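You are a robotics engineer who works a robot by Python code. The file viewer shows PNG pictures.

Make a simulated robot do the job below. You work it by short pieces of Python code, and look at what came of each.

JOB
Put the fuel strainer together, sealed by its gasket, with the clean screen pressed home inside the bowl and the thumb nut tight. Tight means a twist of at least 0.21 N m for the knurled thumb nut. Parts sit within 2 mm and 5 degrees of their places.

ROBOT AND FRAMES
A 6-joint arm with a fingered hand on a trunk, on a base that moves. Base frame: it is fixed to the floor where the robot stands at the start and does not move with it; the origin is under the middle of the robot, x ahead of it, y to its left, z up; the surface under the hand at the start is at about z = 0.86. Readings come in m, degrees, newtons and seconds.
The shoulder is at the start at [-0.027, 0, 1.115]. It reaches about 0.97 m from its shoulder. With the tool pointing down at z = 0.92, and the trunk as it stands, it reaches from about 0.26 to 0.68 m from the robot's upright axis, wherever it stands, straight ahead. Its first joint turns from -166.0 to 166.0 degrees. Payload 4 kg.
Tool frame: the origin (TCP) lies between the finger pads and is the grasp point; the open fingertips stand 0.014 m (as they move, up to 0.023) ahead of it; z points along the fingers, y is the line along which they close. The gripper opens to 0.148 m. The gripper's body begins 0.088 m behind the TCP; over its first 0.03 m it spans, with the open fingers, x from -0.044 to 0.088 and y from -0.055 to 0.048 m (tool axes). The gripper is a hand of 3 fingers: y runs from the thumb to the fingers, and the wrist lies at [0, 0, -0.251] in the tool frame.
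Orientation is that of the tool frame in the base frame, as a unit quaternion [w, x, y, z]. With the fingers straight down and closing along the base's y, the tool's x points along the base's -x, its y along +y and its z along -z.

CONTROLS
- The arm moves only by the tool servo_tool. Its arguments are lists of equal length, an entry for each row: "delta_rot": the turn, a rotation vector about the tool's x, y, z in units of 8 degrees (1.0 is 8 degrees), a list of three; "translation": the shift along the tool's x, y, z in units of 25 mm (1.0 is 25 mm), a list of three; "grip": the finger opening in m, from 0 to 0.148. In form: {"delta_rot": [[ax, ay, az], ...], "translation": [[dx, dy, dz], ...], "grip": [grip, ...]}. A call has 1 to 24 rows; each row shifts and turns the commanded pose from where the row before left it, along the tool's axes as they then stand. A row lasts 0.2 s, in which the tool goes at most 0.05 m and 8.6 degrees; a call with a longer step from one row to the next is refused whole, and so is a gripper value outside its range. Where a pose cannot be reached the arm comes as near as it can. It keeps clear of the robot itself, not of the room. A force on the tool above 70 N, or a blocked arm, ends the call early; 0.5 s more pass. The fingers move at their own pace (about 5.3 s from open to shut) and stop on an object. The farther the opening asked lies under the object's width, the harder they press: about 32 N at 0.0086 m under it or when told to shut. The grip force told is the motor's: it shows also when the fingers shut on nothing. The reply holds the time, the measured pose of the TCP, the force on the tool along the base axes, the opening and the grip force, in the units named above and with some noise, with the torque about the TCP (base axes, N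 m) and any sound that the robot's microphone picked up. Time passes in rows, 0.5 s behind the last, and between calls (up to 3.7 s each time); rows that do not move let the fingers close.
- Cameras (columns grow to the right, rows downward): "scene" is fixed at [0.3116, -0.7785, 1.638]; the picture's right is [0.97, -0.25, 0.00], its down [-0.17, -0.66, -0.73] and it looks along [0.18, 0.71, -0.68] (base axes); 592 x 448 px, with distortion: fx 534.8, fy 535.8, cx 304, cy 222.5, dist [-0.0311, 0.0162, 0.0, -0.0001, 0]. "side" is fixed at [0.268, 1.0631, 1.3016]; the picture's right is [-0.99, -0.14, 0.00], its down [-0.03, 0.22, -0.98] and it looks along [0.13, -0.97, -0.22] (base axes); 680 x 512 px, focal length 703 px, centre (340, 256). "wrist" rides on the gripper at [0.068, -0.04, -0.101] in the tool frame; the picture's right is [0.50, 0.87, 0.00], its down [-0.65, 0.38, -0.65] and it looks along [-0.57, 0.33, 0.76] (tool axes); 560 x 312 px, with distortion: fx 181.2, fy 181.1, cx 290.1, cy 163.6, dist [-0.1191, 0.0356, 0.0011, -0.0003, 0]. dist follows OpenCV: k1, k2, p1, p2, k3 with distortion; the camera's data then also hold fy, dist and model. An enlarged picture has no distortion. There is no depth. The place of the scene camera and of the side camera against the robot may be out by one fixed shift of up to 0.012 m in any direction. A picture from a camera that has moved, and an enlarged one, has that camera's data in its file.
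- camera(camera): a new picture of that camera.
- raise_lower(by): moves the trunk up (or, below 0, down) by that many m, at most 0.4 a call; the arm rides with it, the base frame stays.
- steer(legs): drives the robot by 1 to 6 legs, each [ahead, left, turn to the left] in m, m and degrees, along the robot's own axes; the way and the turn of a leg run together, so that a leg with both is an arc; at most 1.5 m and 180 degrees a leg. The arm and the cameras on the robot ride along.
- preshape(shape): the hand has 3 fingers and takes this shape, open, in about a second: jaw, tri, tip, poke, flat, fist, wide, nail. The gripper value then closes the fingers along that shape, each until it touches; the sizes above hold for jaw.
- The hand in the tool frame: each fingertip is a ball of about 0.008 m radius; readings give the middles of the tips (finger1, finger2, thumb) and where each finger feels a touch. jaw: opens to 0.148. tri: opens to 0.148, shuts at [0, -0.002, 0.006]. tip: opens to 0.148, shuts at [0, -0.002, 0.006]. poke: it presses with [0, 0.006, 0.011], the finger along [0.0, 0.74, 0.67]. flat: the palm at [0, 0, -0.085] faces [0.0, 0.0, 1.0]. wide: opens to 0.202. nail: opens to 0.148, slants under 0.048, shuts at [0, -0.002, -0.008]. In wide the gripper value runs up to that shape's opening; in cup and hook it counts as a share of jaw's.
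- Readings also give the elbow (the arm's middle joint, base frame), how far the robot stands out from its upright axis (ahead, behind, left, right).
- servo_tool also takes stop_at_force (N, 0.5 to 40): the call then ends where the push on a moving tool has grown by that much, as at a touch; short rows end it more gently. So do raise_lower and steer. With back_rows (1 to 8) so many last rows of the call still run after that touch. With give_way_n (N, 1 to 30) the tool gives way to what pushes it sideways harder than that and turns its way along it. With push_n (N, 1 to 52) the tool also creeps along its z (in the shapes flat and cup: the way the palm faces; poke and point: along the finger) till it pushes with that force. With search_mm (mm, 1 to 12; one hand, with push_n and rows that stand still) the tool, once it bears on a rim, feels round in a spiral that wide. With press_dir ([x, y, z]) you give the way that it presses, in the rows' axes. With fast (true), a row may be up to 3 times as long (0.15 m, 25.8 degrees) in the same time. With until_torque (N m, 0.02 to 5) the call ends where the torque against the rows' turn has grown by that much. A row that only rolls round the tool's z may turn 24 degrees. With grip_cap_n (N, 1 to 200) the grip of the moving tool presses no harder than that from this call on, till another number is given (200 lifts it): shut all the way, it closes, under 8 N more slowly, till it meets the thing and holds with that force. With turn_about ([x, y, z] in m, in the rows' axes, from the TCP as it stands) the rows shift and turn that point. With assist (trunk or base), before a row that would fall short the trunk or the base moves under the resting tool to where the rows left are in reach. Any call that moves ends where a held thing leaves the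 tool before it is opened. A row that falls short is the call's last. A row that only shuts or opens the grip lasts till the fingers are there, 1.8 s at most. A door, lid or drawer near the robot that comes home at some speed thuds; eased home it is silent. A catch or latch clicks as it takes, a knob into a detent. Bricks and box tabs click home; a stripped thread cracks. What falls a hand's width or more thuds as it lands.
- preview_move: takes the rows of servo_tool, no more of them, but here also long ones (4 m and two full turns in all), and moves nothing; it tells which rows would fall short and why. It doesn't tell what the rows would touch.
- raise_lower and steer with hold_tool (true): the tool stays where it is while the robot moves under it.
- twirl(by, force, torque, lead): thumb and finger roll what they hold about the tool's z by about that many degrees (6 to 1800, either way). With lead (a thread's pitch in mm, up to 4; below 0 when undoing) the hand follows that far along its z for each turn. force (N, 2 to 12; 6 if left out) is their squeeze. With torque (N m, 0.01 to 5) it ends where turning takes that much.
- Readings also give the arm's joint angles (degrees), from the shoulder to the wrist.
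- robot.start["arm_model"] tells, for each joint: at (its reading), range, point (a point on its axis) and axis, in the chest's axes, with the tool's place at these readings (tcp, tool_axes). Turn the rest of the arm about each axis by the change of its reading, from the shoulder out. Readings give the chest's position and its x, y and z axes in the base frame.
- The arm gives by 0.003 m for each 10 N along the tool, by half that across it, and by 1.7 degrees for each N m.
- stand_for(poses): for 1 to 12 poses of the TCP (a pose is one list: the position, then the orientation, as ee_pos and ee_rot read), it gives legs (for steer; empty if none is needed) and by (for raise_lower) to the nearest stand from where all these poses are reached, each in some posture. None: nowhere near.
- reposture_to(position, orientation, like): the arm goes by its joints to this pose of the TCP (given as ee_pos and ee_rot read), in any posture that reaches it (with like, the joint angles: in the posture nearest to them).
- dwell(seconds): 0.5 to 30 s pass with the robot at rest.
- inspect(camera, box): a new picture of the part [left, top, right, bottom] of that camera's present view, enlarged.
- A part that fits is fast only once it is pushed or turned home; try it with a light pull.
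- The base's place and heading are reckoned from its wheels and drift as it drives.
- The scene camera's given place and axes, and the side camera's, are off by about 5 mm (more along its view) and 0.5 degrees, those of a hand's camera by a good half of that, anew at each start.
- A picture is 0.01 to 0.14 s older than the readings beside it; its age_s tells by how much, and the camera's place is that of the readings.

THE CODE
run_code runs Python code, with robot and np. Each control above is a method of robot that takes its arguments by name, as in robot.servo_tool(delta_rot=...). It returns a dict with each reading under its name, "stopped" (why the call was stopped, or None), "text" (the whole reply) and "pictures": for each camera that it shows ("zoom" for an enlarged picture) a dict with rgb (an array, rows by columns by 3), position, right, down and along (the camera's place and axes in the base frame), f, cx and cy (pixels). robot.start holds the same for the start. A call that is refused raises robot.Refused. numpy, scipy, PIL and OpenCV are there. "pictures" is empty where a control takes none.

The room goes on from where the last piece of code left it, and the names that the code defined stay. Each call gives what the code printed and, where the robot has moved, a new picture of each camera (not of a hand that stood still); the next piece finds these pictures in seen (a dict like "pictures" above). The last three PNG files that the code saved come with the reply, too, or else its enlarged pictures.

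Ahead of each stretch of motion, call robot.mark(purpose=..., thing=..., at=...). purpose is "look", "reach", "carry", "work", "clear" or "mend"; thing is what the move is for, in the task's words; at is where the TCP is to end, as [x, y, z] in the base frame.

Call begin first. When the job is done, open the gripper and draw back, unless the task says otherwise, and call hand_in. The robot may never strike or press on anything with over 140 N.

Request:
begin()

```text
The code runs in /workdir/runs/start0.
time: 0.0
ee_pos: [0.409, 0.104, 1.178]
ee_rot: [-0.001, 0.0, 1.0, 0.0]
contact_force: [-0.6, 0.0, 0.5]
ft_torque: [-0.01, -0.02, -0.04]
grip_width: 0.1479
grasp_force: 0.1
shape: jaw
fingertips: [[0.0711, 0.0414, 0.0063], [-0.0713, 0.0403, 0.0065], [0.0003, -0.0823, 0.0055]]
joint angles: [-15.1, 2.4, 0.0, 93.9, -2.2, 75.8, -74.6]
elbow: [0.0748, 0.0136, 1.474]
trunk travel left (down, up): [-0.265, 0.051]
robot x, y, heading: [0.0, -0.0009, -0.0]
stands out: [0.492, 0.284, 0.357, 0.26]
chest position: [-0.0574, -0.0005, 1.1177]
chest axes: [[0.9899, 0.0, -0.1418], [0.0, 1.0, 0.0], [0.1418, 0.0, 0.9899]]
at 0 s; pictures: scene, wrist, side
```

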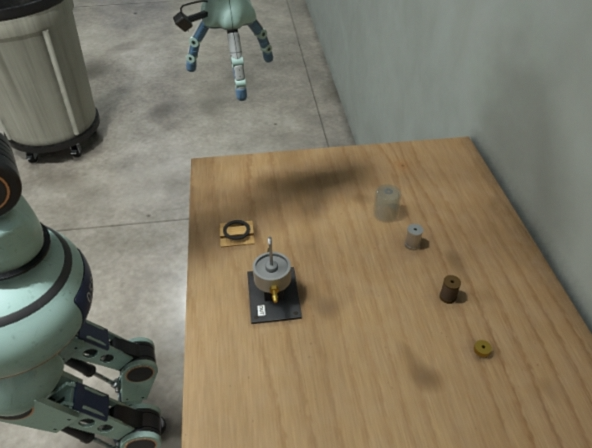

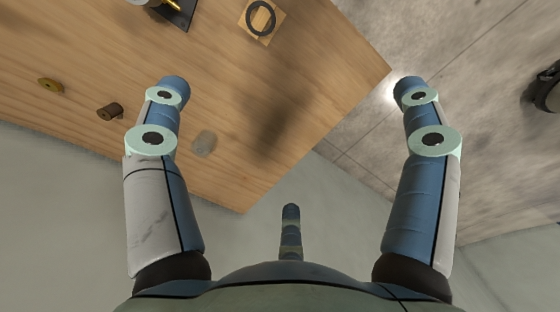

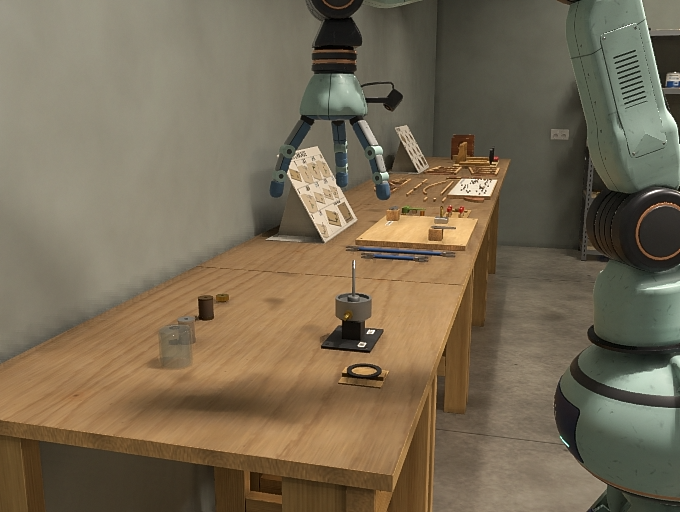

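```python
from PIL import Image
import cv2, json
print(robot.start.keys())
print(robot.start['arm_model'])
for k,p in robot.start['pictures'].items():
    print(k,{a:b for a,b in p.items() if a!='rgb'})
def zoom(cam,box,name):
    r=robot.inspect(camera=cam,box=box)
    p=r['pictures']['zoom']
    Image.fromarray(p['rgb']).save(name+'.png')
    print(name,p['rgb'].shape,{a:b for a,b in p.items() if a!='rgb'})
    return p
Z={}
Z['sc_h']=zoom('scene',[225,228,325,328],'sc_h')
Z['sc_g']=zoom('scene',[200,200,275,260],'sc_g')
Z['sc_b']=zoom('scene',[355,175,445,260],'sc_b')
```

```text
dict_keys(['stopped', 'text', 'time', 'ee_pos', 'ee_rot', 'contact_force', 'ft_torque', 'grip_width', 'grasp_force', 'shape', 'fingertips', 'joint angles', 'elbow', 'trunk travel left (down, up)', 'robot x, y, heading', 'stands out', 'chest position', 'chest axes', 'pictures', 'arm_model'])
{'at': [-15.07, 2.37, 0.0, 93.9, -2.19, 75.83, -74.55], 'range': [[-164.0, 164.0], [-84.0, 118.0], [0.0, 0.0], [2.0, 147.0], [-164.0, 164.0], [-115.0, 115.0], [-172.0, 172.0]], 'point': [[0.03, 0.0, -0.1675], [0.03, 0.0, 0.0], [0.0345, 0.0012, 0.1122], [0.0817, 0.0139, 0.3725], [0.1918, 0.0436, 0.3982], [0.4174, 0.1043, 0.3725], [0.4273, 0.1043, 0.3032]], 'axis': [[0.0, 0.0, -1.0], [-0.26, 0.9656, 0.0], [0.0, 0.0, 0.0], [-0.26, 0.9656, 0.0], [0.9598, 0.2585, -0.1093], [-0.2639, 0.9638, -0.0379], [0.1423, 0.0, -0.9898]], 'slides': [False, False, False, False, False, False, False], 'tcp': [0.4531, 0.1043, 0.1244], 'tool_axes': [[-0.9898, -0.0002, -0.1423], [-0.0002, 1.0, 0.0], [0.1423, 0.0, -0.9898]]}
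scene {'position': array([ 0.3116, -0.7785,  1.638 ]), 'right': array([ 0.9677, -0.252 ,  0.    ]), 'down': array([-0.1725, -0.6627, -0.7288]), 'along': array([ 0.1836,  0.7052, -0.6848]), 'f': 534.8, 'cx': 304.0, 'cy': 222.5, 'fy': 535.8, 'dist': array([-0.0311,  0.0162,  0.    , -0.0001,  0.    ]), 'model': 'radial', 'age_s': 0.025}
wrist {'position': array([0.3414, 0.0649, 1.28  ]), 'right': array([-5.013e-01,  8.653e-01, -4.000e-04]), 'down': array([0.6542, 0.3793, 0.6542]), 'along': array([ 0.5663,  0.3277, -0.7563]), 'f': 181.2, 'cx': 290.1, 'cy': 163.6, 'fy': 181.1, 'dist': array([-0.1191,  0.0356,  0.0011, -0.0003,  0.    ]), 'model': 'radial', 'age_s': 0.053}
side {'position': array([0.268 , 1.0631, 1.3016]), 'right': array([-0.9906, -0.1368,  0.    ]), 'down': array([-0.0299,  0.2166, -0.9758]), 'along': array([ 0.1335, -0.9666, -0.2187]), 'f': 703.4, 'cx': 340.0, 'cy': 256.0, 'age_s': 0.053}
sc_h (450, 592, 3) {'position': array([ 0.3116, -0.7785,  1.638 ]), 'right': array([ 0.9677, -0.252 ,  0.    ]), 'down': array([-0.1725, -0.6627, -0.7288]), 'along': array([ 0.1836,  0.7052, -0.6848]), 'f': 2406.9, 'cx': 426.6, 'cy': -24.6, 'age_s': 0.025}
sc_g (450, 592, 3) {'position': array([ 0.3116, -0.7785,  1.638 ]), 'right': array([ 0.9677, -0.252 ,  0.    ]), 'down': array([-0.1725, -0.6627, -0.7288]), 'along': array([ 0.1836,  0.7052, -0.6848]), 'f': 4019.5, 'cx': 796.1, 'cy': 168.7, 'age_s': 0.025}
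sc_b (450, 592, 3) {'position': array([ 0.3116, -0.7785,  1.638 ]), 'right': array([ 0.9677, -0.252 ,  0.    ]), 'down': array([-0.1725, -0.6627, -0.7288]), 'along': array([ 0.1836,  0.7052, -0.6848]), 'f': 2831.5, 'cx': -213.3, 'cy': 251.5, 'age_s': 0.025}
at 0 s; pictures: sc_h.png, sc_g.png, sc_b.png
```

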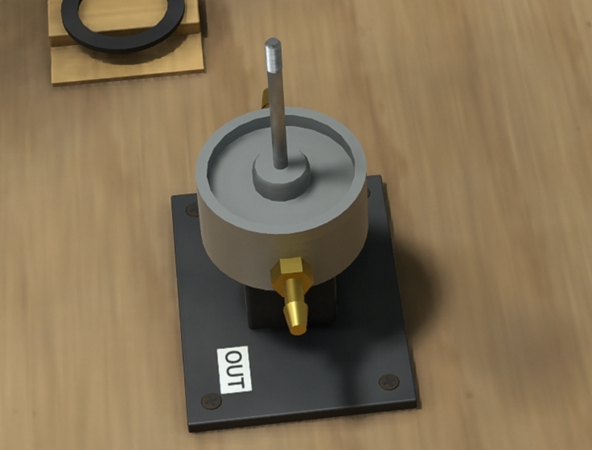

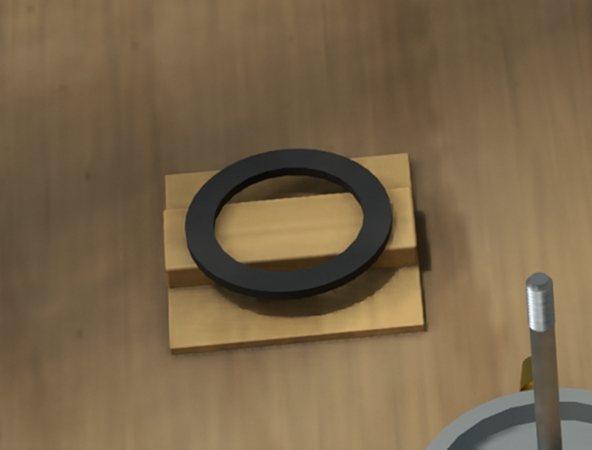

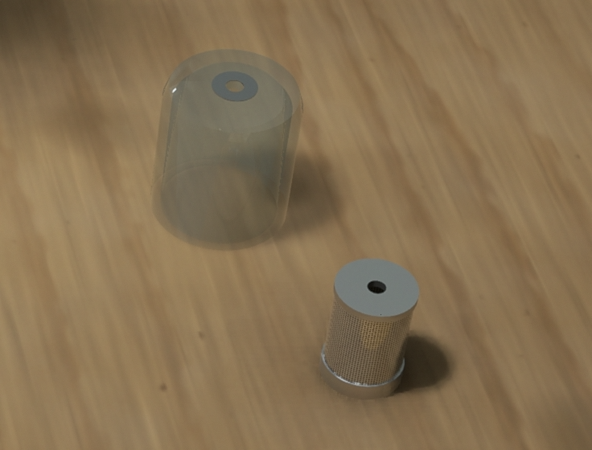

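```python
Z['sc_n']=zoom('scene',[425,270,515,365],'sc_n')
Z['sd_h']=zoom('side',[305,250,405,360],'sd_h')
Z['sd_b']=zoom('side',[145,285,245,375],'sd_b')
```

```text
sc_n (450, 592, 3) {'position': array([ 0.3116, -0.7785,  1.638 ]), 'right': array([ 0.9677, -0.252 ,  0.    ]), 'down': array([-0.1725, -0.6627, -0.7288]), 'along': array([ 0.1836,  0.7052, -0.6848]), 'f': 2518.7, 'cx': -489.5, 'cy': -223.9, 'age_s': 0.025}
sd_h (512, 680, 3) {'position': array([0.268 , 1.0631, 1.3016]), 'right': array([-0.9906, -0.1368,  0.    ]), 'down': array([-0.0299,  0.2166, -0.9758]), 'along': array([ 0.1335, -0.9666, -0.2187]), 'f': 3273.8, 'cx': 270.2, 'cy': 27.9, 'age_s': 0.053}
sd_b (512, 680, 3) {'position': array([0.268 , 1.0631, 1.3016]), 'right': array([-0.9906, -0.1368,  0.    ]), 'down': array([-0.0299,  0.2166, -0.9758]), 'along': array([ 0.1335, -0.9666, -0.2187]), 'f': 4001.3, 'cx': 1164.9, 'cy': -165.0, 'age_s': 0.053}
at 0 s; pictures: sc_n.png, sd_h.png, sd_b.png
```

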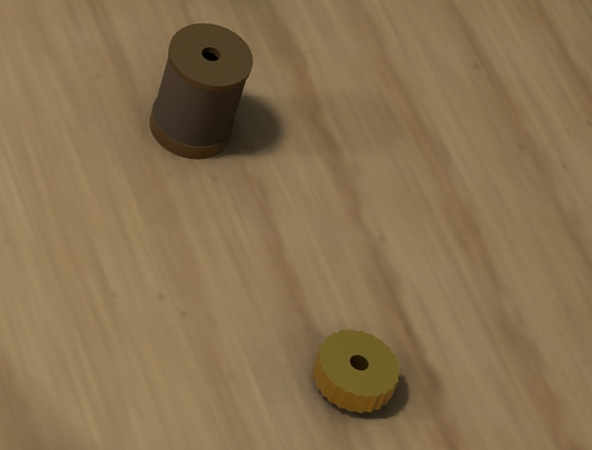

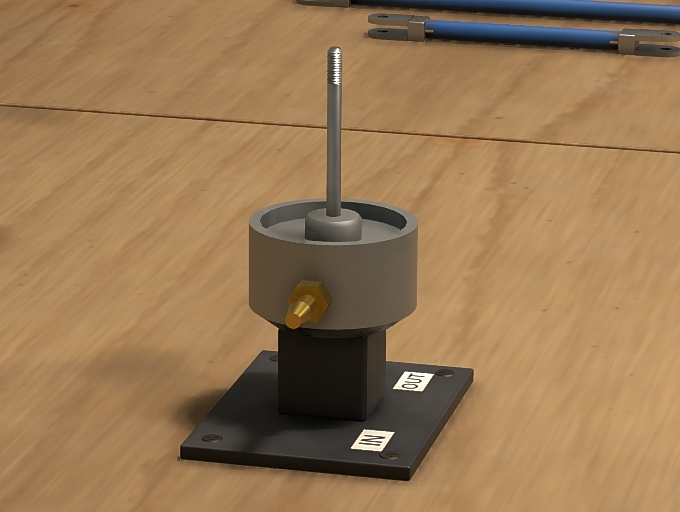

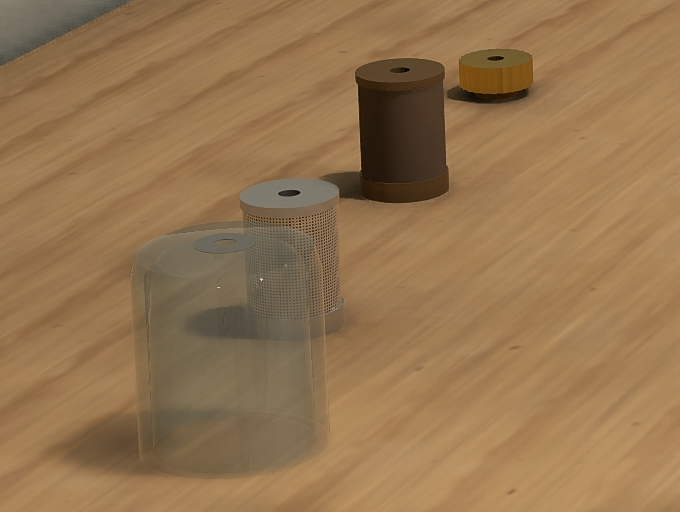

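```python
Z['sd_g']=zoom('side',[325,345,405,400],'sd_g')
Z['sd_n']=zoom('side',[185,280,245,325],'sd_n')
Z['sc_n2']=zoom('scene',[455,327,513,371],'sc_n2')
```

```text
sd_g (512, 680, 3) {'position': array([0.268 , 1.0631, 1.3016]), 'right': array([-0.9906, -0.1368,  0.    ]), 'down': array([-0.0299,  0.2166, -0.9758]), 'along': array([ 0.1335, -0.9666, -0.2187]), 'f': 5978.5, 'cx': 127.5, 'cy': -734.2, 'age_s': 0.053}
sd_n (512, 680, 3) {'position': array([0.268 , 1.0631, 1.3016]), 'right': array([-0.9906, -0.1368,  0.    ]), 'down': array([-0.0299,  0.2166, -0.9758]), 'along': array([ 0.1335, -0.9666, -0.2187]), 'f': 7971.3, 'cx': 1756.7, 'cy': -271.0, 'age_s': 0.053}
sc_n2 (450, 592, 3) {'position': array([ 0.3116, -0.7785,  1.638 ]), 'right': array([ 0.9677, -0.252 ,  0.    ]), 'down': array([-0.1725, -0.6627, -0.7288]), 'along': array([ 0.1836,  0.7052, -0.6848]), 'f': 5380.5, 'cx': -1524.8, 'cy': -1052.1, 'age_s': 0.025}
at 0 s; pictures: sd_g.png, sd_n.png, sc_n2.png
```

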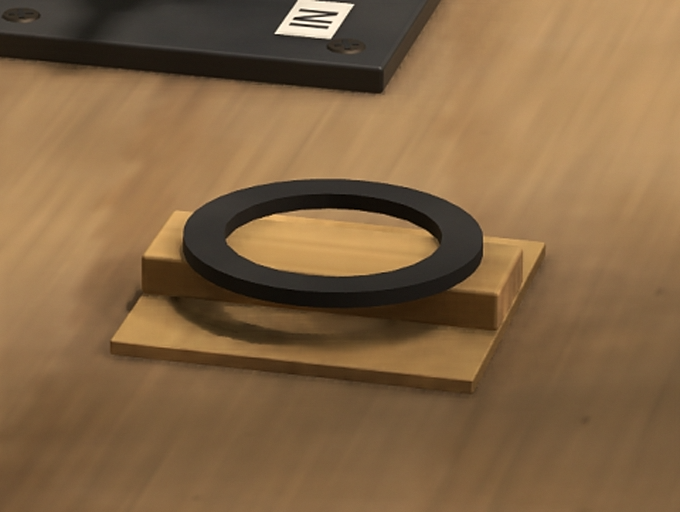

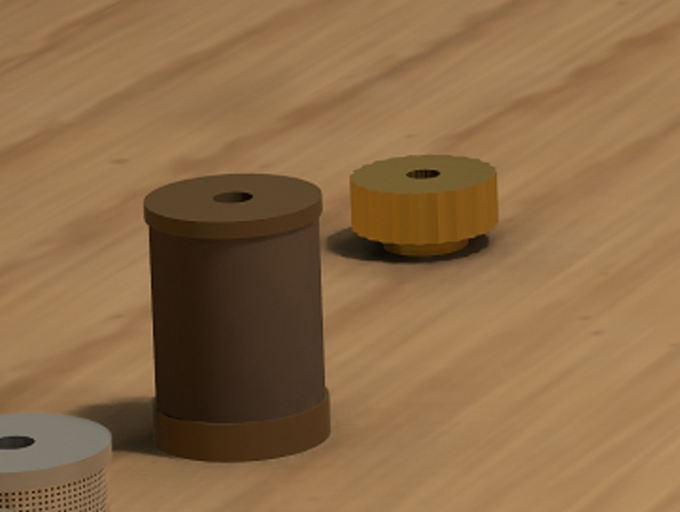

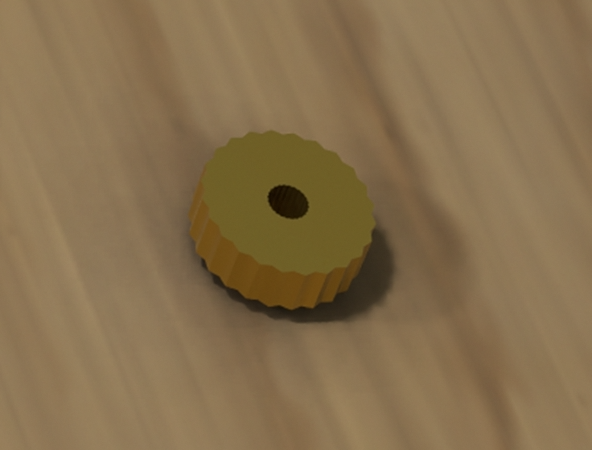

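```python
from scipy.spatial.transform import Rotation as Rot
from scipy.optimize import least_squares
np.set_printoptions(precision=4,suppress=True,linewidth=160)
def ray(p,uv):
    u,v=uv
    if 'dist' in p and p.get('dist') is not None:
        K=np.array([[p['f'],0,p['cx']],[0,p.get('fy',p['f']),p['cy']],[0,0,1.]])
        x,y=cv2.undistortPointsIter(np.array([[[u,v]]],float),K,np.array(p['dist'],float),None,None,(3,100,1e-10))[0,0]
    else:
        x=(u-p['cx'])/p['f'];y=(v-p['cy'])/p['f']
    d=x*np.array(p['right'])+y*np.array(p['down'])+np.array(p['along'])
    return np.array(p['position'],float),d/np.linalg.norm(d)
def proj(p,X):
    X=np.atleast_2d(X)-p['position']
    z=X@p['along'];x=X@p['right']/z;y=X@p['down']/z
    if p.get('dist') is not None:
        k1,k2,p1,p2,k3=p['dist'];r2=x*x+y*y;s=1+k1*r2+k2*r2**2+k3*r2**3
        x,y=x*s+2*p1*x*y+p2*(r2+2*x*x),y*s+p1*(r2+2*y*y)+2*p2*x*y
    return np.c_[p['f']*x+p['cx'],p.get('fy',p['f'])*y+p['cy']]
def tri(obs):
    A=np.zeros((3,3));b=np.zeros(3);rs=[]
    for p,uv in obs:
        o,d=ray(p,uv);M=np.eye(3)-np.outer(d,d);A+=M;b+=M@o;rs.append((o,M))
    X=np.linalg.solve(A,b)
    return X,[M@(X-o) for o,M in rs][0]
def onz(p,uv,z):
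    o,d=ray(p,uv);return o+d*(z-o[2])/d[2]
pts={'studtop':[(Z['sc_h'],(273,42)),(Z['sd_h'],(334,48))],
'rimc':[(Z['sc_h'],(282,170)),(Z['sd_h'],(333.5,222))],
'gasket':[(Z['sc_g'],(288.5,220)),(Z['sd_g'],(333,234.5))],
'bowl':[(Z['sc_b'],(234.5,86)),(Z['sd_b'],(225,242))],
'screen':[(Z['sc_b'],(376.5,287)),(Z['sd_b'],(289,193))],
'dirty':[(Z['sc_n'],(210.5,54)),(Z['sd_n'],(233,197))],
'nut':[(Z['sc_n2'],(288,201)),(Z['sd_n'],(423,174))],
}
for k,o in pts.items(): print(k,*tri(o))
Z['sc_f']=zoom('scene',[170,20,290,110],'sc_f')
Z['sd_f']=zoom('side',[260,110,400,215],'sd_f')
Z['w0']=zoom('wrist',[100,0,320,124],'w0')
```

```text
studtop [ 0.4133 -0.1605  1.0178] [-0.0012 -0.0001 -0.0003]
rimc [ 0.4135 -0.1604  0.9481] [-0.0015 -0.0001 -0.0003]
gasket [0.375  0.0164 0.8805] [-0.0012 -0.0001 -0.0002]
bowl [ 0.6929 -0.0032  0.9304] [-0.0005 -0.0001 -0.0004]
screen [ 0.7114 -0.105   0.9123] [-0.0006 -0.0001 -0.0004]
dirty [ 0.7217 -0.246   0.9125] [-0.0006 -0.0001 -0.0004]
nut [ 0.7256 -0.367   0.8827] [-0.0007 -0.0001 -0.0005]
sc_f (450, 592, 3) {'position': array([ 0.3116, -0.7785,  1.638 ]), 'right': array([ 0.9677, -0.252 ,  0.    ]), 'down': array([-0.1725, -0.6627, -0.7288]), 'along': array([ 0.1836,  0.7052, -0.6848]), 'f': 2621.2, 'cx': 660.5, 'cy': 998.7, 'age_s': 0.025}
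sd_f (512, 680, 3) {'position': array([0.268 , 1.0631, 1.3016]), 'right': array([-0.9906, -0.1368,  0.    ]), 'down': array([-0.0299,  0.2166, -0.9758]), 'along': array([ 0.1335, -0.9666, -0.2187]), 'f': 3416.3, 'cx': 388.6, 'cy': 710.1, 'age_s': 0.053}
w0 (312, 560, 3) {'position': array([0.3414, 0.0649, 1.28  ]), 'right': array([-0.5013,  0.8653, -0.0004]), 'down': array([0.6542, 0.3793, 0.6542]), 'along': array([ 0.5663,  0.3277, -0.7563]), 'f': 400.7, 'cx': 477.1, 'cy': 400.3, 'age_s': 0.053}
at 0 s; pictures: sc_f.png, sd_f.png, w0.png
```

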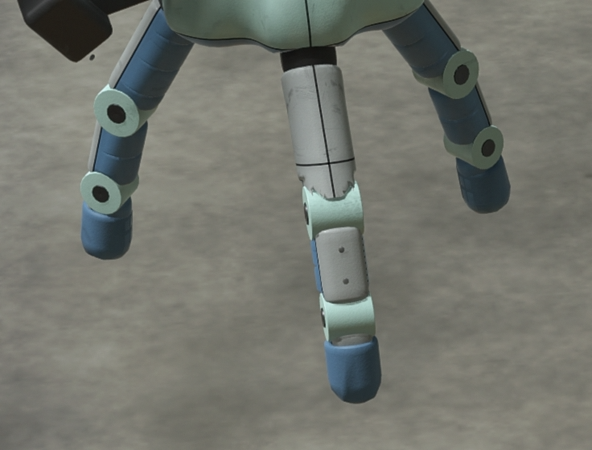

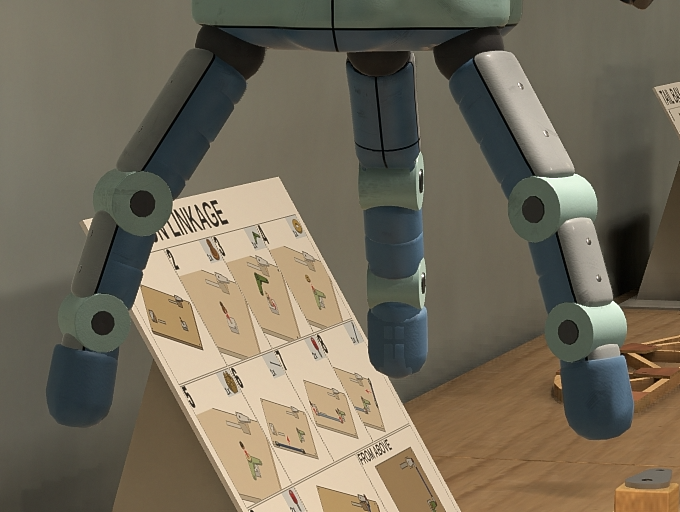

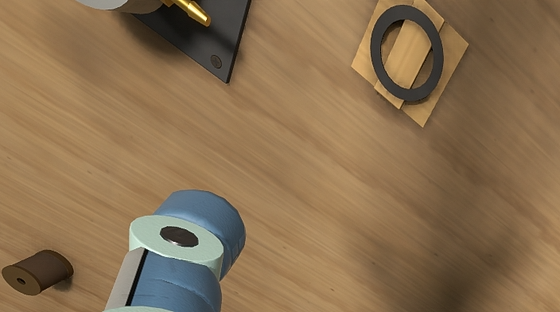

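```python
S=robot.start
def Rm(r):
    q=r['ee_rot'];return Rot.from_quat([q[1],q[2],q[3],q[0]]).as_matrix()
def tips(r): return np.array(r['ee_pos'])+np.array(r['fingertips'])@Rm(r).T
print(S['ee_pos'],S['ee_rot'])
T=tips(S);print(T)
print(proj(Z['sc_f'],T));print(proj(Z['sd_f'],T))
obs=[[(106,238),(598,408)],[(485,191),(79,397)],[(354,378),(398,350)]]
for t,(a,b) in zip(T,obs):
    X,e=tri([(Z['sc_f'],a),(Z['sd_f'],b)]);print(X,X-t,e)
for k,o in pts.items():
    X,_=tri(o);print(k,proj(Z['w0'],X),proj(S['pictures']['wrist'],X))
print(onz(Z['w0'],(407,52),0.875))
```

```text
[0.409, 0.104, 1.178] [-0.001, 0.0, 1.0, 0.0]
[[0.3379 0.1454 1.1718]
 [0.4803 0.1443 1.1714]
 [0.4087 0.0217 1.1725]]
[[103.3004 254.2764]
 [479.065  211.9132]
 [347.1509 394.1443]]
[[596.6271 435.8161]
 [ 82.741  427.1291]
 [398.6417 373.5433]]
[0.3387 0.1429 1.1792] [ 0.0009 -0.0025  0.0073] [-0.0009 -0.     -0.0002]
[0.4821 0.1428 1.1798] [ 0.0018 -0.0015  0.0085] [-0.0006 -0.0001 -0.0004]
[0.4102 0.0186 1.1797] [ 0.0015 -0.0031  0.0072] [-0.0009 -0.0001 -0.0003]
studtop [[ -83.2248 -108.9996]] [[ 29.7569 -72.017 ]]
rimc [[ 52.7007 -69.0599]] [[112.931  -31.5833]]
gasket [[400.1567  61.948 ]] [[257.7364  21.6909]]
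bowl [[263.6773 377.98  ]] [[196.5677 153.8824]]
screen [[168.7733 341.8607]] [[158.937 138.882]]
dirty [[  6.6156 288.1881]] [[ 98.0852 118.1791]]
nut [[-125.4295  216.7965]] [[38.4887 87.5459]]
[0.3675 0.018  0.875 ]
at 0 s; pictures: none, as the robot has not moved
```

```python
Z['sc_h2']=zoom('scene',[235,232,310,289],'sc_h2')
Z['sd_h2']=zoom('side',[318,280,388,325],'sd_h2')
Z['sd_h3']=zoom('side',[328,255,378,292],'sd_h3')
```

```text
sc_h2 (450, 592, 3) {'position': array([ 0.3116, -0.7785,  1.638 ]), 'right': array([ 0.9677, -0.252 ,  0.    ]), 'down': array([-0.1725, -0.6627, -0.7288]), 'along': array([ 0.1836,  0.7052, -0.6848]), 'f': 4215.6, 'cx': 544.4, 'cy': -74.2, 'age_s': 0.025}
sd_h2 (512, 680, 3) {'position': array([0.268 , 1.0631, 1.3016]), 'right': array([-0.9906, -0.1368,  0.    ]), 'down': array([-0.0299,  0.2166, -0.9758]), 'along': array([ 0.1335, -0.9666, -0.2187]), 'f': 6832.6, 'cx': 213.7, 'cy': -195.7, 'age_s': 0.053}
sd_h3 (512, 680, 3) {'position': array([0.268 , 1.0631, 1.3016]), 'right': array([-0.9906, -0.1368,  0.    ]), 'down': array([-0.0299,  0.2166, -0.9758]), 'along': array([ 0.1335, -0.9666, -0.2187]), 'f': 9565.6, 'cx': 163.2, 'cy': 18.0, 'age_s': 0.053}
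at 0 s; pictures: sc_h2.png, sd_h2.png, sd_h3.png
```

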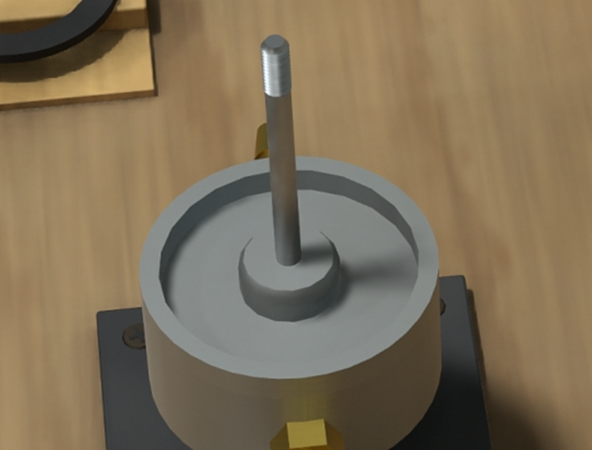

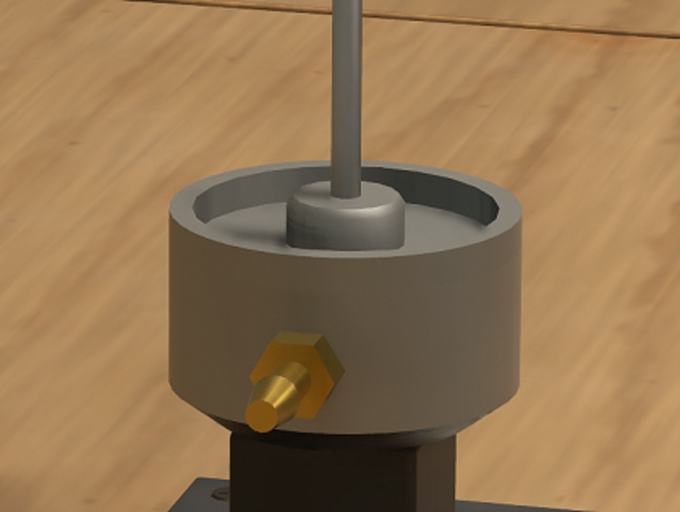

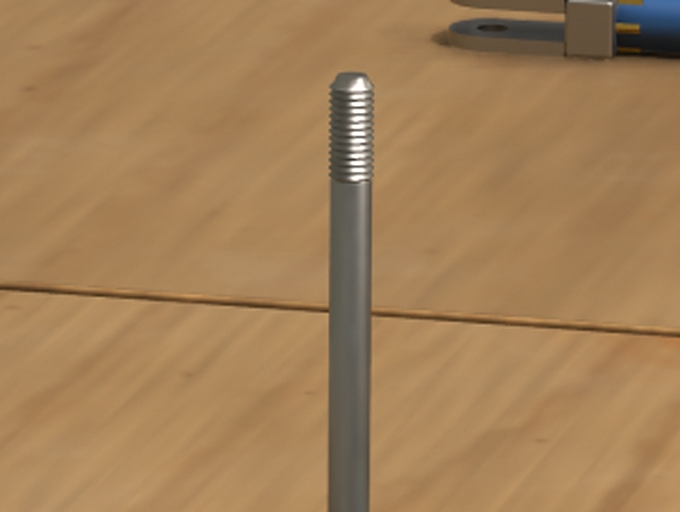

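```python
# block corners
c={'plate -x,-y':[(Z['sc_g'],(170,348)),(Z['sd_g'],(545,242))],
'plate -x,+y':[(Z['sc_g'],(166,175)),(Z['sd_g'],(472,381))],
'plate +x,+y':[(Z['sc_g'],(408,153)),(Z['sd_g'],(111,342))],
'ridge -x,+y':[(Z['sc_g'],(164,210)),(Z['sd_g'],(497,293))],
'ridge -x,-y':[(Z['sc_g'],(166,270)),(Z['sd_g'],(523,247))],
'ridge +x,+y':[(Z['sc_g'],(411,187)),(Z['sd_g'],(142,257))],
'ridge +x,-y':[(Z['sc_g'],(416,247)),(Z['sd_g'],(175,211))]}
for k,o in c.items(): print(k,*tri(o))
def quat(R):
    q=Rot.from_matrix(R).as_quat();return [float(q[3]),float(q[0]),float(q[1]),float(q[2])]
R0=np.diag([-1.,1,-1])
def Ry(yaw): return Rot.from_euler('z',yaw,degrees=True).as_matrix()@R0
P=[[0.374,0.019,0.878],[0.412,-0.158,0.954],[0.412,-0.158,1.09],[0.71,-0.103,0.90],[0.692,-0.001,0.905],[0.724,-0.365,0.876],[0.692,0,1.0],[0.724,-0.365,0.95]]
for yaw in (0,-60,60):
    r=robot.stand_for(poses=[p+quat(Ry(yaw)) for p in P]);print(yaw,r)
```

```text
plate -x,-y [ 0.3373 -0.0126  0.8694] [-0.0013 -0.     -0.0001]
plate -x,+y [0.3458 0.0549 0.8692] [-0.0013 -0.     -0.0001]
plate +x,+y [0.4127 0.0463 0.8694] [-0.0012 -0.0001 -0.0002]
ridge -x,+y [0.343  0.0325 0.8771] [-0.0012 -0.     -0.0001]
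ridge -x,-y [0.3401 0.0092 0.877 ] [-0.0014 -0.     -0.0001]
ridge +x,+y [0.41   0.0242 0.8772] [-0.0012 -0.0001 -0.0002]
ridge +x,-y [0.4069 0.0006 0.8773] [-0.0013 -0.0001 -0.0002]
0 {'stopped': None, 'text': 'legs: [[0.15, -0.15, 0.0]]\nby: 0.0', 'legs': [[0.15, -0.15, 0.0]], 'by': 0.0, 'pictures': {}}
-60 {'stopped': None, 'text': 'legs: [[0.15, -0.15, 0.0]]\nby: 0.0', 'legs': [[0.15, -0.15, 0.0]], 'by': 0.0, 'pictures': {}}
60 {'stopped': None, 'text': 'legs: [[0.15, -0.15, 0.0]]\nby: 0.0', 'legs': [[0.15, -0.15, 0.0]], 'by': 0.0, 'pictures': {}}
at 0 s; pictures: scene, wrist, side
```

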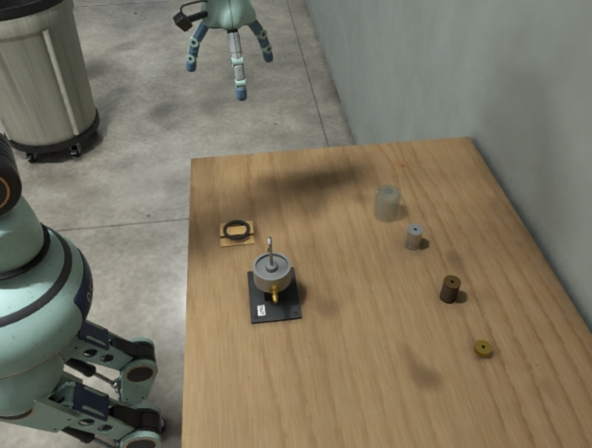

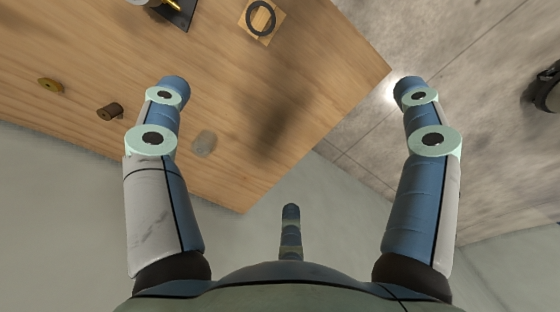

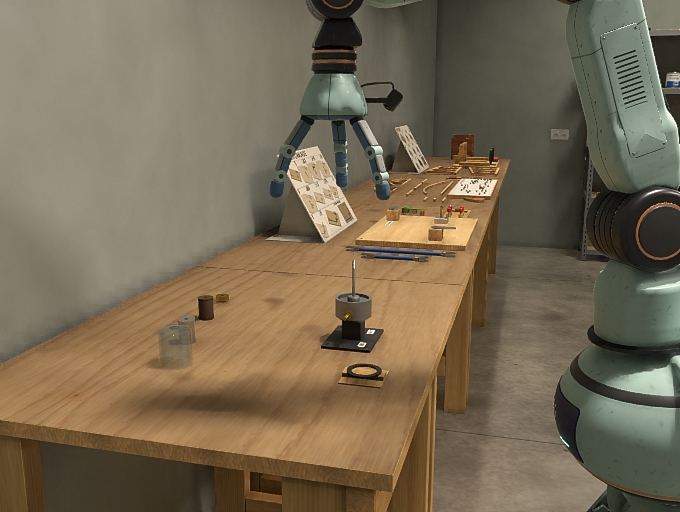

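```python
robot.mark(purpose='reach',thing='gasket',at=[0.374,0.019,0.881])
r=robot.steer(legs=[[0.11,-0.16,0]])
print(r['text'])
last=r
T=tips(r)
def zoomat(cam,X,half,name,aspect=0.757):
    p=S['pictures'][cam] if cam!='wrist' else robot.camera(camera='wrist')['pictures']['wrist']
    if cam=='wrist': aspect=312/560
    u,v=proj(p,X)[0]
    H,W=p['rgb'].shape[:2]
    hv=half*aspect
    u=min(max(u,half),W-half);v=min(max(v,hv),H-hv)
    q=robot.inspect(camera=cam,box=[int(round(u-half)),int(round(v-hv)),int(round(u+half)),int(round(v+hv))])['pictures']['zoom']
    if name: Image.fromarray(q['rgb']).save(name+'.png');Z[name]=q
    return q
OFF=np.array([0.0014,-0.0024,0.0075])
a=zoomat('scene',T.mean(0)+OFF,75,'sc_f1');b=zoomat('side',T.mean(0)+OFF,65,'sd_f1')
print(proj(a,T+OFF),proj(b,T+OFF))
```

```text
time: 2.4
ee_pos: [0.5215, -0.0609, 1.1779]
ee_rot: [-0.001, 0.001, 1.0, 0.0]
contact_force: [-0.7, -0.7, 0.1]
ft_torque: [0.01, 0.01, -0.01]
grip_width: 0.1479
grasp_force: 0.1
shape: jaw
fingertips: [[0.0711, 0.0414, 0.0063], [-0.0713, 0.0403, 0.0065], [0.0003, -0.0823, 0.0055]]
joint angles: [-15.1, 2.4, 0.0, 93.9, -2.2, 75.8, -74.5]
elbow: [0.1893, -0.1502, 1.4764]
trunk travel left (down, up): [-0.265, 0.051]
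robot x, y, heading: [0.1151, -0.1625, -0.2]
stands out: [0.492, 0.284, 0.356, 0.26]
chest position: [0.0548, -0.163, 1.1187]
chest axes: [[0.9899, -0.0017, -0.142], [0.0018, 1.0, 0.0003], [0.142, -0.0006, 0.9899]]
[[104.1924 197.4562]
 [431.0827 156.0378]
 [353.7272 337.0747]] [[540.8013 274.6862]
 [ 80.8292 268.6746]
 [394.3003 228.7025]]
at 2 s; pictures: scene, wrist, side, sc_f1.png, sd_f1.png
```

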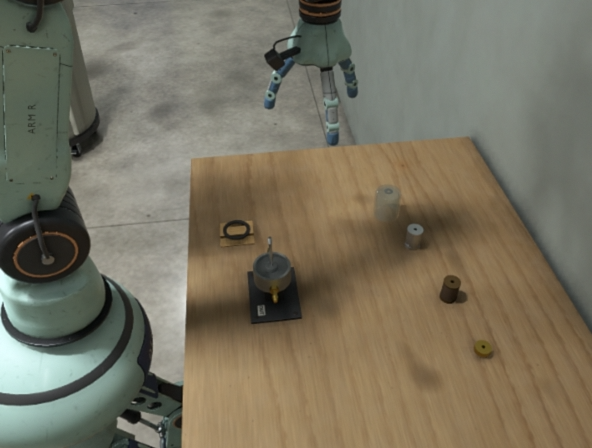

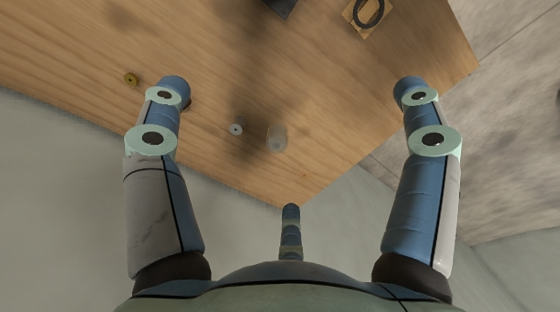

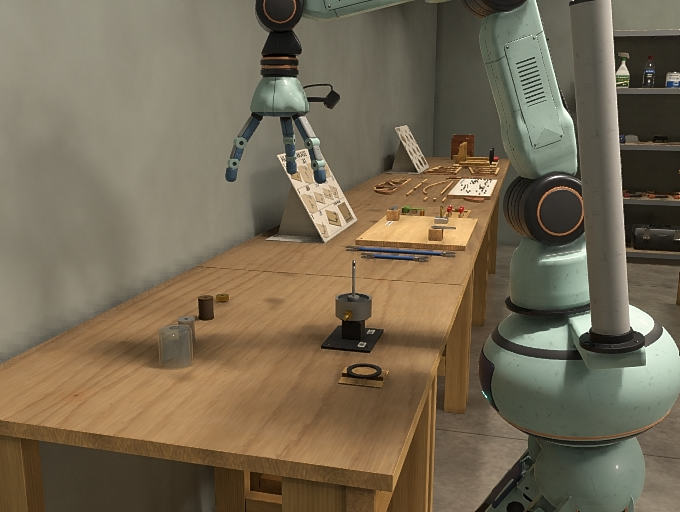

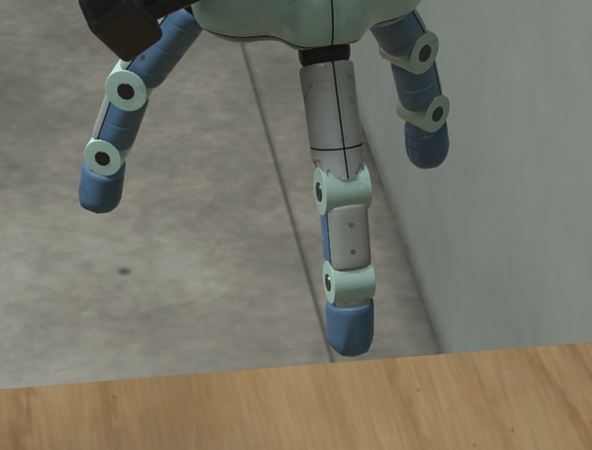

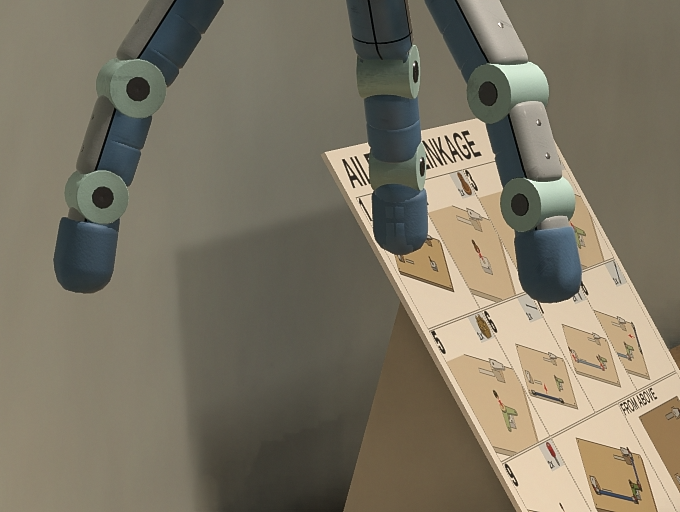

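```python
obs=[[(100.5,193),(549,273)],[(426.5,149),(83,265)],[(350,333),(400,229)]]
D=[]
for t,(a_,b_) in zip(T,obs):
    X,e=tri([(Z['sc_f1'],a_),(Z['sd_f1'],b_)]);print(X,X-t,e);D.append(X-t)
OFF=np.mean(D,0);print(OFF)
W=[(robot.start,robot.start['pictures']['wrist']),(last,seen['wrist'])]
from scipy.spatial.transform import Slerp
def rows_from(p0,Ra,Ps,Rs):
    dr=[];tr=[];p=np.array(p0,float);R=Ra
    for P_,R_ in zip(Ps,Rs):
        tr.append((R.T@(P_-p)/0.025).tolist())
        dr.append((np.degrees(Rot.from_matrix(R.T@R_).as_rotvec())/8).tolist())
        p=np.array(P_);R=R_
    return dr,tr
def bez(ctrl,n,ease=True):
    ctrl=np.array(ctrl,float);ts=np.linspace(0,1,400)
    from math import comb
    m=len(ctrl)-1
    C=sum(comb(m,i)*((1-ts)**(m-i)*ts**i)[:,None]*ctrl[i] for i in range(m+1))
    s=np.r_[0,np.cumsum(np.linalg.norm(np.diff(C,axis=0),axis=1))]
    u=np.arange(1,n+1)/n
    if ease: u=u*u*(3-2*u)
    if s[-1]<1e-9: return np.repeat(ctrl[:1],n,0),u
    return np.array([np.interp(u*s[-1],s,C[:,k]) for k in range(3)]).T,u
def plan(via,yaw,n,start=None,ease=True):
    st=start or last
    p0=np.array(st['ee_pos']);Ra=Rm(st)
    Ps,u=bez([p0]+list(via),n,ease)
    Rb=Ry(yaw) if np.isscalar(yaw) else yaw
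    Rs=Slerp([0,1],Rot.from_matrix([Ra,Rb]))(np.clip(u,0,1)).as_matrix()
    return rows_from(p0,Ra,Ps,Rs)+(Ps,)
LOG=[]
def brief(r):
    R=Rm(r)
    print('pos',r['ee_pos'],'yaw %.1f'%np.degrees(np.arctan2(-R[0,1],R[1,1])),'zaxis',R[:,2],'F',r['contact_force'],'T',r['ft_torque'],'grip',r['grip_width'],r['grasp_force'],'stopped',r['stopped'])
def servo(dr,tr,g,full=False,**kw):
    global last
    if np.isscalar(g): g=[float(g)]*len(tr)
    r=robot.servo_tool(delta_rot=dr,translation=tr,grip=[float(x) for x in g],**kw)
    last=r;LOG.append(r)
    print(r['text']) if full else brief(r)
    return r
G={k:tri(o)[0] for k,o in pts.items()}
for k in G: print(k,G[k]-OFF)
for k,dz in (('gasket',0.007),('nut',0),('nut',0.1),('bowl',0.1),('rimc',0.01),('studtop',0.1)):
    dr,tr,_=plan([G[k]-OFF+[0,0,dz]],-7,1)
    print(k,robot.preview_move(delta_rot=dr,translation=tr,grip=[0.07])['text'])
for k in G: print(k,proj(seen['wrist'],G[k]-OFF))
```

```text
[ 0.4499 -0.0203  1.1802] [-0.0006 -0.001   0.0085] [-0.0007 -0.0001 -0.0004]
[ 0.5929 -0.0201  1.1804] [-0.      0.0007  0.0091] [-0.0002 -0.     -0.0002]
[ 0.5208 -0.144   1.1803] [-0.0002 -0.0008  0.0079] [-0.0006 -0.0001 -0.0004]
[-0.0003 -0.0004  0.0085]
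studtop [ 0.4136 -0.1601  1.0093]
rimc [ 0.4138 -0.16    0.9396]
gasket [0.3753 0.0168 0.872 ]
bowl [ 0.6932 -0.0028  0.9219]
screen [ 0.7116 -0.1047  0.9038]
dirty [ 0.722  -0.2457  0.904 ]
nut [ 0.7258 -0.3666  0.8742]
gasket every row is in reach
fingertips at the last pose, as now bent (base frame): [[0.31, 0.067, 0.873], [0.451, 0.05, 0.873], [0.366, -0.064, 0.873]]
nut every row is in reach
fingertips at the last pose, as now bent (base frame): [[0.661, -0.316, 0.869], [0.802, -0.333, 0.869], [0.716, -0.447, 0.869]]
nut every row is in reach
fingertips at the last pose, as now bent (base frame): [[0.661, -0.316, 0.969], [0.802, -0.333, 0.969], [0.716, -0.447, 0.969]]
bowl every row is in reach
fingertips at the last pose, as now bent (base frame): [[0.628, 0.048, 1.016], [0.769, 0.03, 1.017], [0.683, -0.083, 1.016]]
rimc every row is in reach
fingertips at the last pose, as now bent (base frame): [[0.348, -0.11, 0.943], [0.489, -0.127, 0.944], [0.404, -0.24, 0.943]]
studtop every row is in reach
fingertips at the last pose, as now bent (base frame): [[0.348, -0.11, 1.103], [0.489, -0.127, 1.103], [0.403, -0.24, 1.103]]
studtop [[255.2005 -60.8523]]
rimc [[263.8581 -39.6512]]
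gasket [[365.5327  14.6438]]
bowl [[274.6615 147.5746]]
screen [[234.0433 131.6426]]
dirty [[174.7444 109.5879]]
nut [[128.1143  82.3844]]
at 2 s; pictures: scene, wrist, side
```

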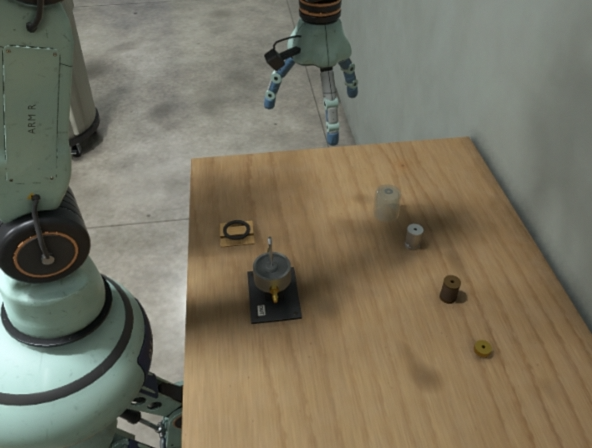

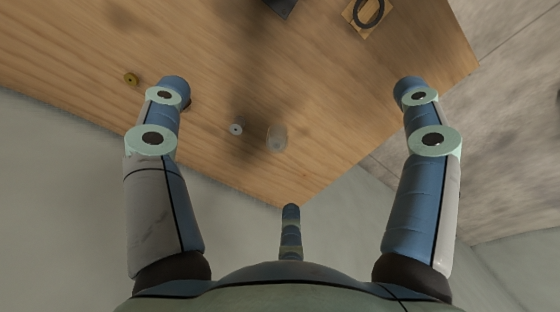

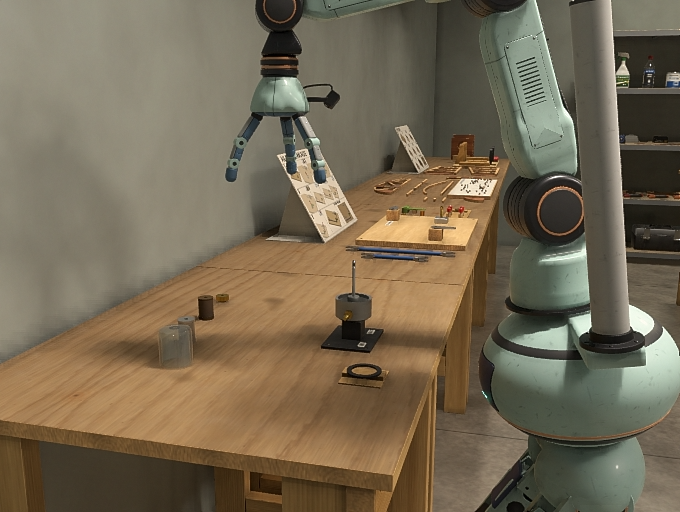

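```python
g=G['gasket']-OFF
robot.mark(purpose='reach',thing='gasket',at=[float(g[0]),float(g[1]),0.880])
tgt=np.array([g[0],g[1],0.894])
dr,tr,Ps=plan([tgt+[0,0,0.15],tgt],-7.2,16)
r=servo(dr,tr,np.linspace(0.138,0.068,13).tolist()+[0.068]*3,full=True)
T=tips(r)
a=zoomat('scene',G['gasket']+[0,0,0.01],48,'a');b=zoomat('side',G['gasket']+[0,0,0.01],52,'b');w=zoomat('wrist',g,110,'w')
print(T);print(proj(a,T+OFF),proj(b,T+OFF),proj(w,g))
```

```text
time: 5.8
ee_pos: [0.3766, 0.0185, 0.8952]
ee_rot: [0.001, 0.062, 0.998, -0.001]
contact_force: [-0.3, -0.8, 0.1]
ft_torque: [-0.01, -0.04, -0.02]
grip_width: 0.0676
grasp_force: 0.1
shape: jaw
fingertips: [[0.0363, 0.0211, 0.0063], [-0.0366, 0.0206, 0.0057], [0.0002, -0.0423, 0.0063]]
joint angles: [-32.6, 14.8, 0.0, 135.5, -11.4, 23.3, -40.2]
elbow: [0.2447, -0.0935, 1.4463]
joints allow a turn about the tool's z of: [210.0, -130.0]
trunk travel left (down, up): [-0.265, 0.051]
robot x, y, heading: [0.1153, -0.1627, -0.2]
stands out: [0.337, 0.284, 0.357, 0.26]
chest position: [0.0548, -0.1629, 1.1187]
chest axes: [[0.9899, -0.0018, -0.1418], [0.0018, 1.0, 0.0], [0.1418, -0.0003, 0.9899]]
[[ 0.3432  0.0439  0.8888]
 [ 0.4155  0.0344  0.8895]
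 [ 0.3712 -0.0235  0.889 ]]
[[188.559  172.4761]
 [408.3024 152.5341]
 [305.1167 295.6525]] [[466.4209 277.2458]
 [168.5307 244.232 ]
 [376.1084 171.4914]] [[279.9928 161.0971]]
at 6 s; pictures: scene, wrist, side, a.png, b.png, w.png
```

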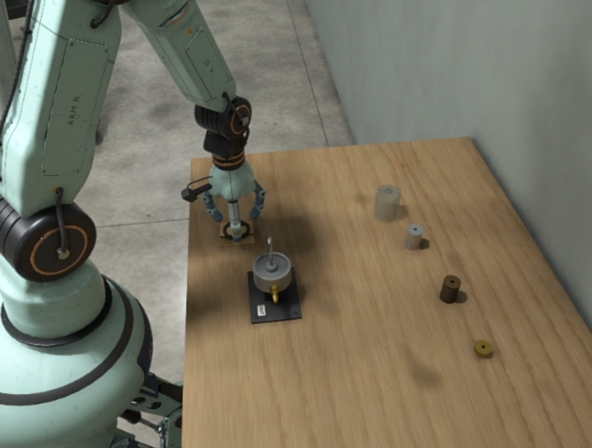

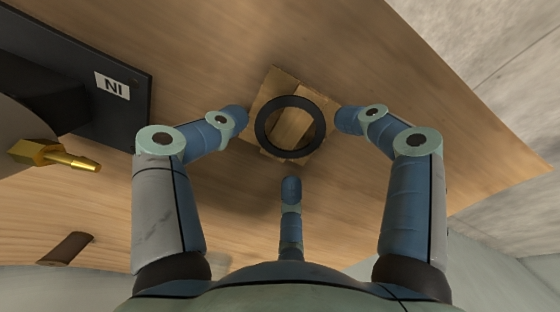

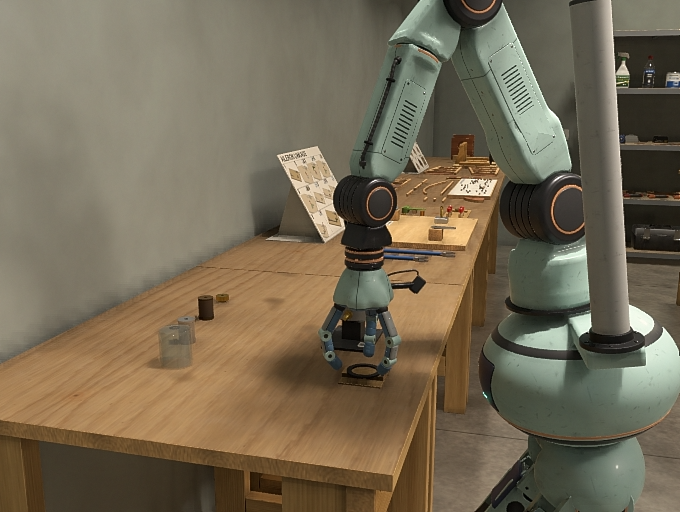

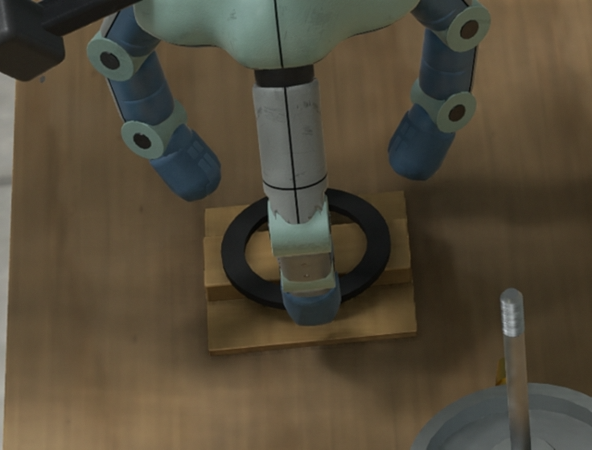

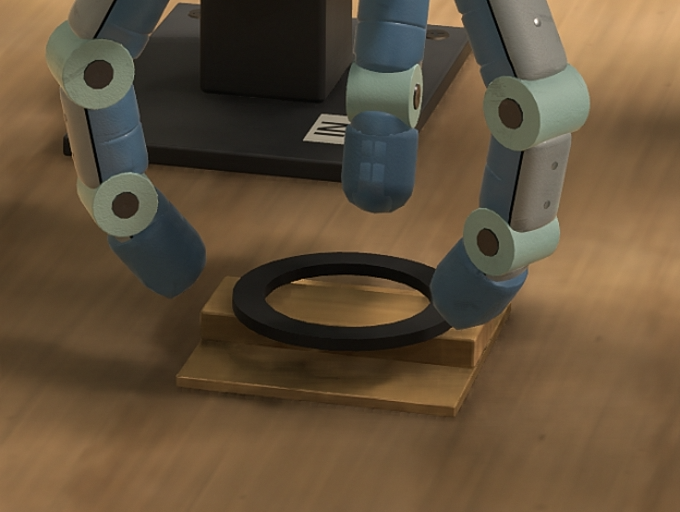

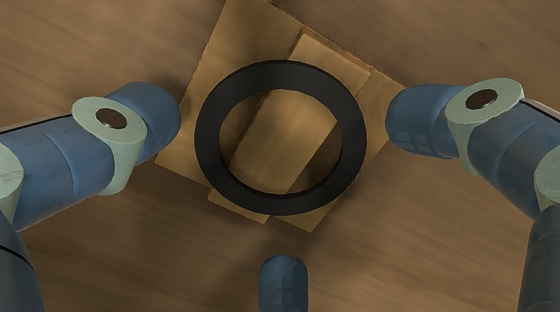

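```python
H1=dict(r=last,a=a,b=b,w=w,wf=seen['wrist'])
b1=zoomat('side',T[1]+OFF+[0,0,0.005],22,'b1');b2=zoomat('side',T[0]+OFF+[0,0,0.005],22,'b2');a1=zoomat('scene',T[0]+OFF+[0,0,0.008],22,'a1')
def circ(p,X,rad,img,col=(255,0,0)):
    u=proj(p,X)[0];d=(X-p['position'])@p['along']
    cv2.circle(img,(int(round(u[0]*16)),int(round(u[1]*16))),int(round(rad*p['f']/d*16)),col,1,cv2.LINE_AA,4)
for p,n in ((b1,'b1'),(b2,'b2'),(a1,'a1')):
    im=p['rgb'].copy()
    for t in T: circ(p,t+OFF,0.008,im)
    Image.fromarray(im).save(n+'.png')
```

```text
at 6 s; pictures: b1.png, b2.png, a1.png
```

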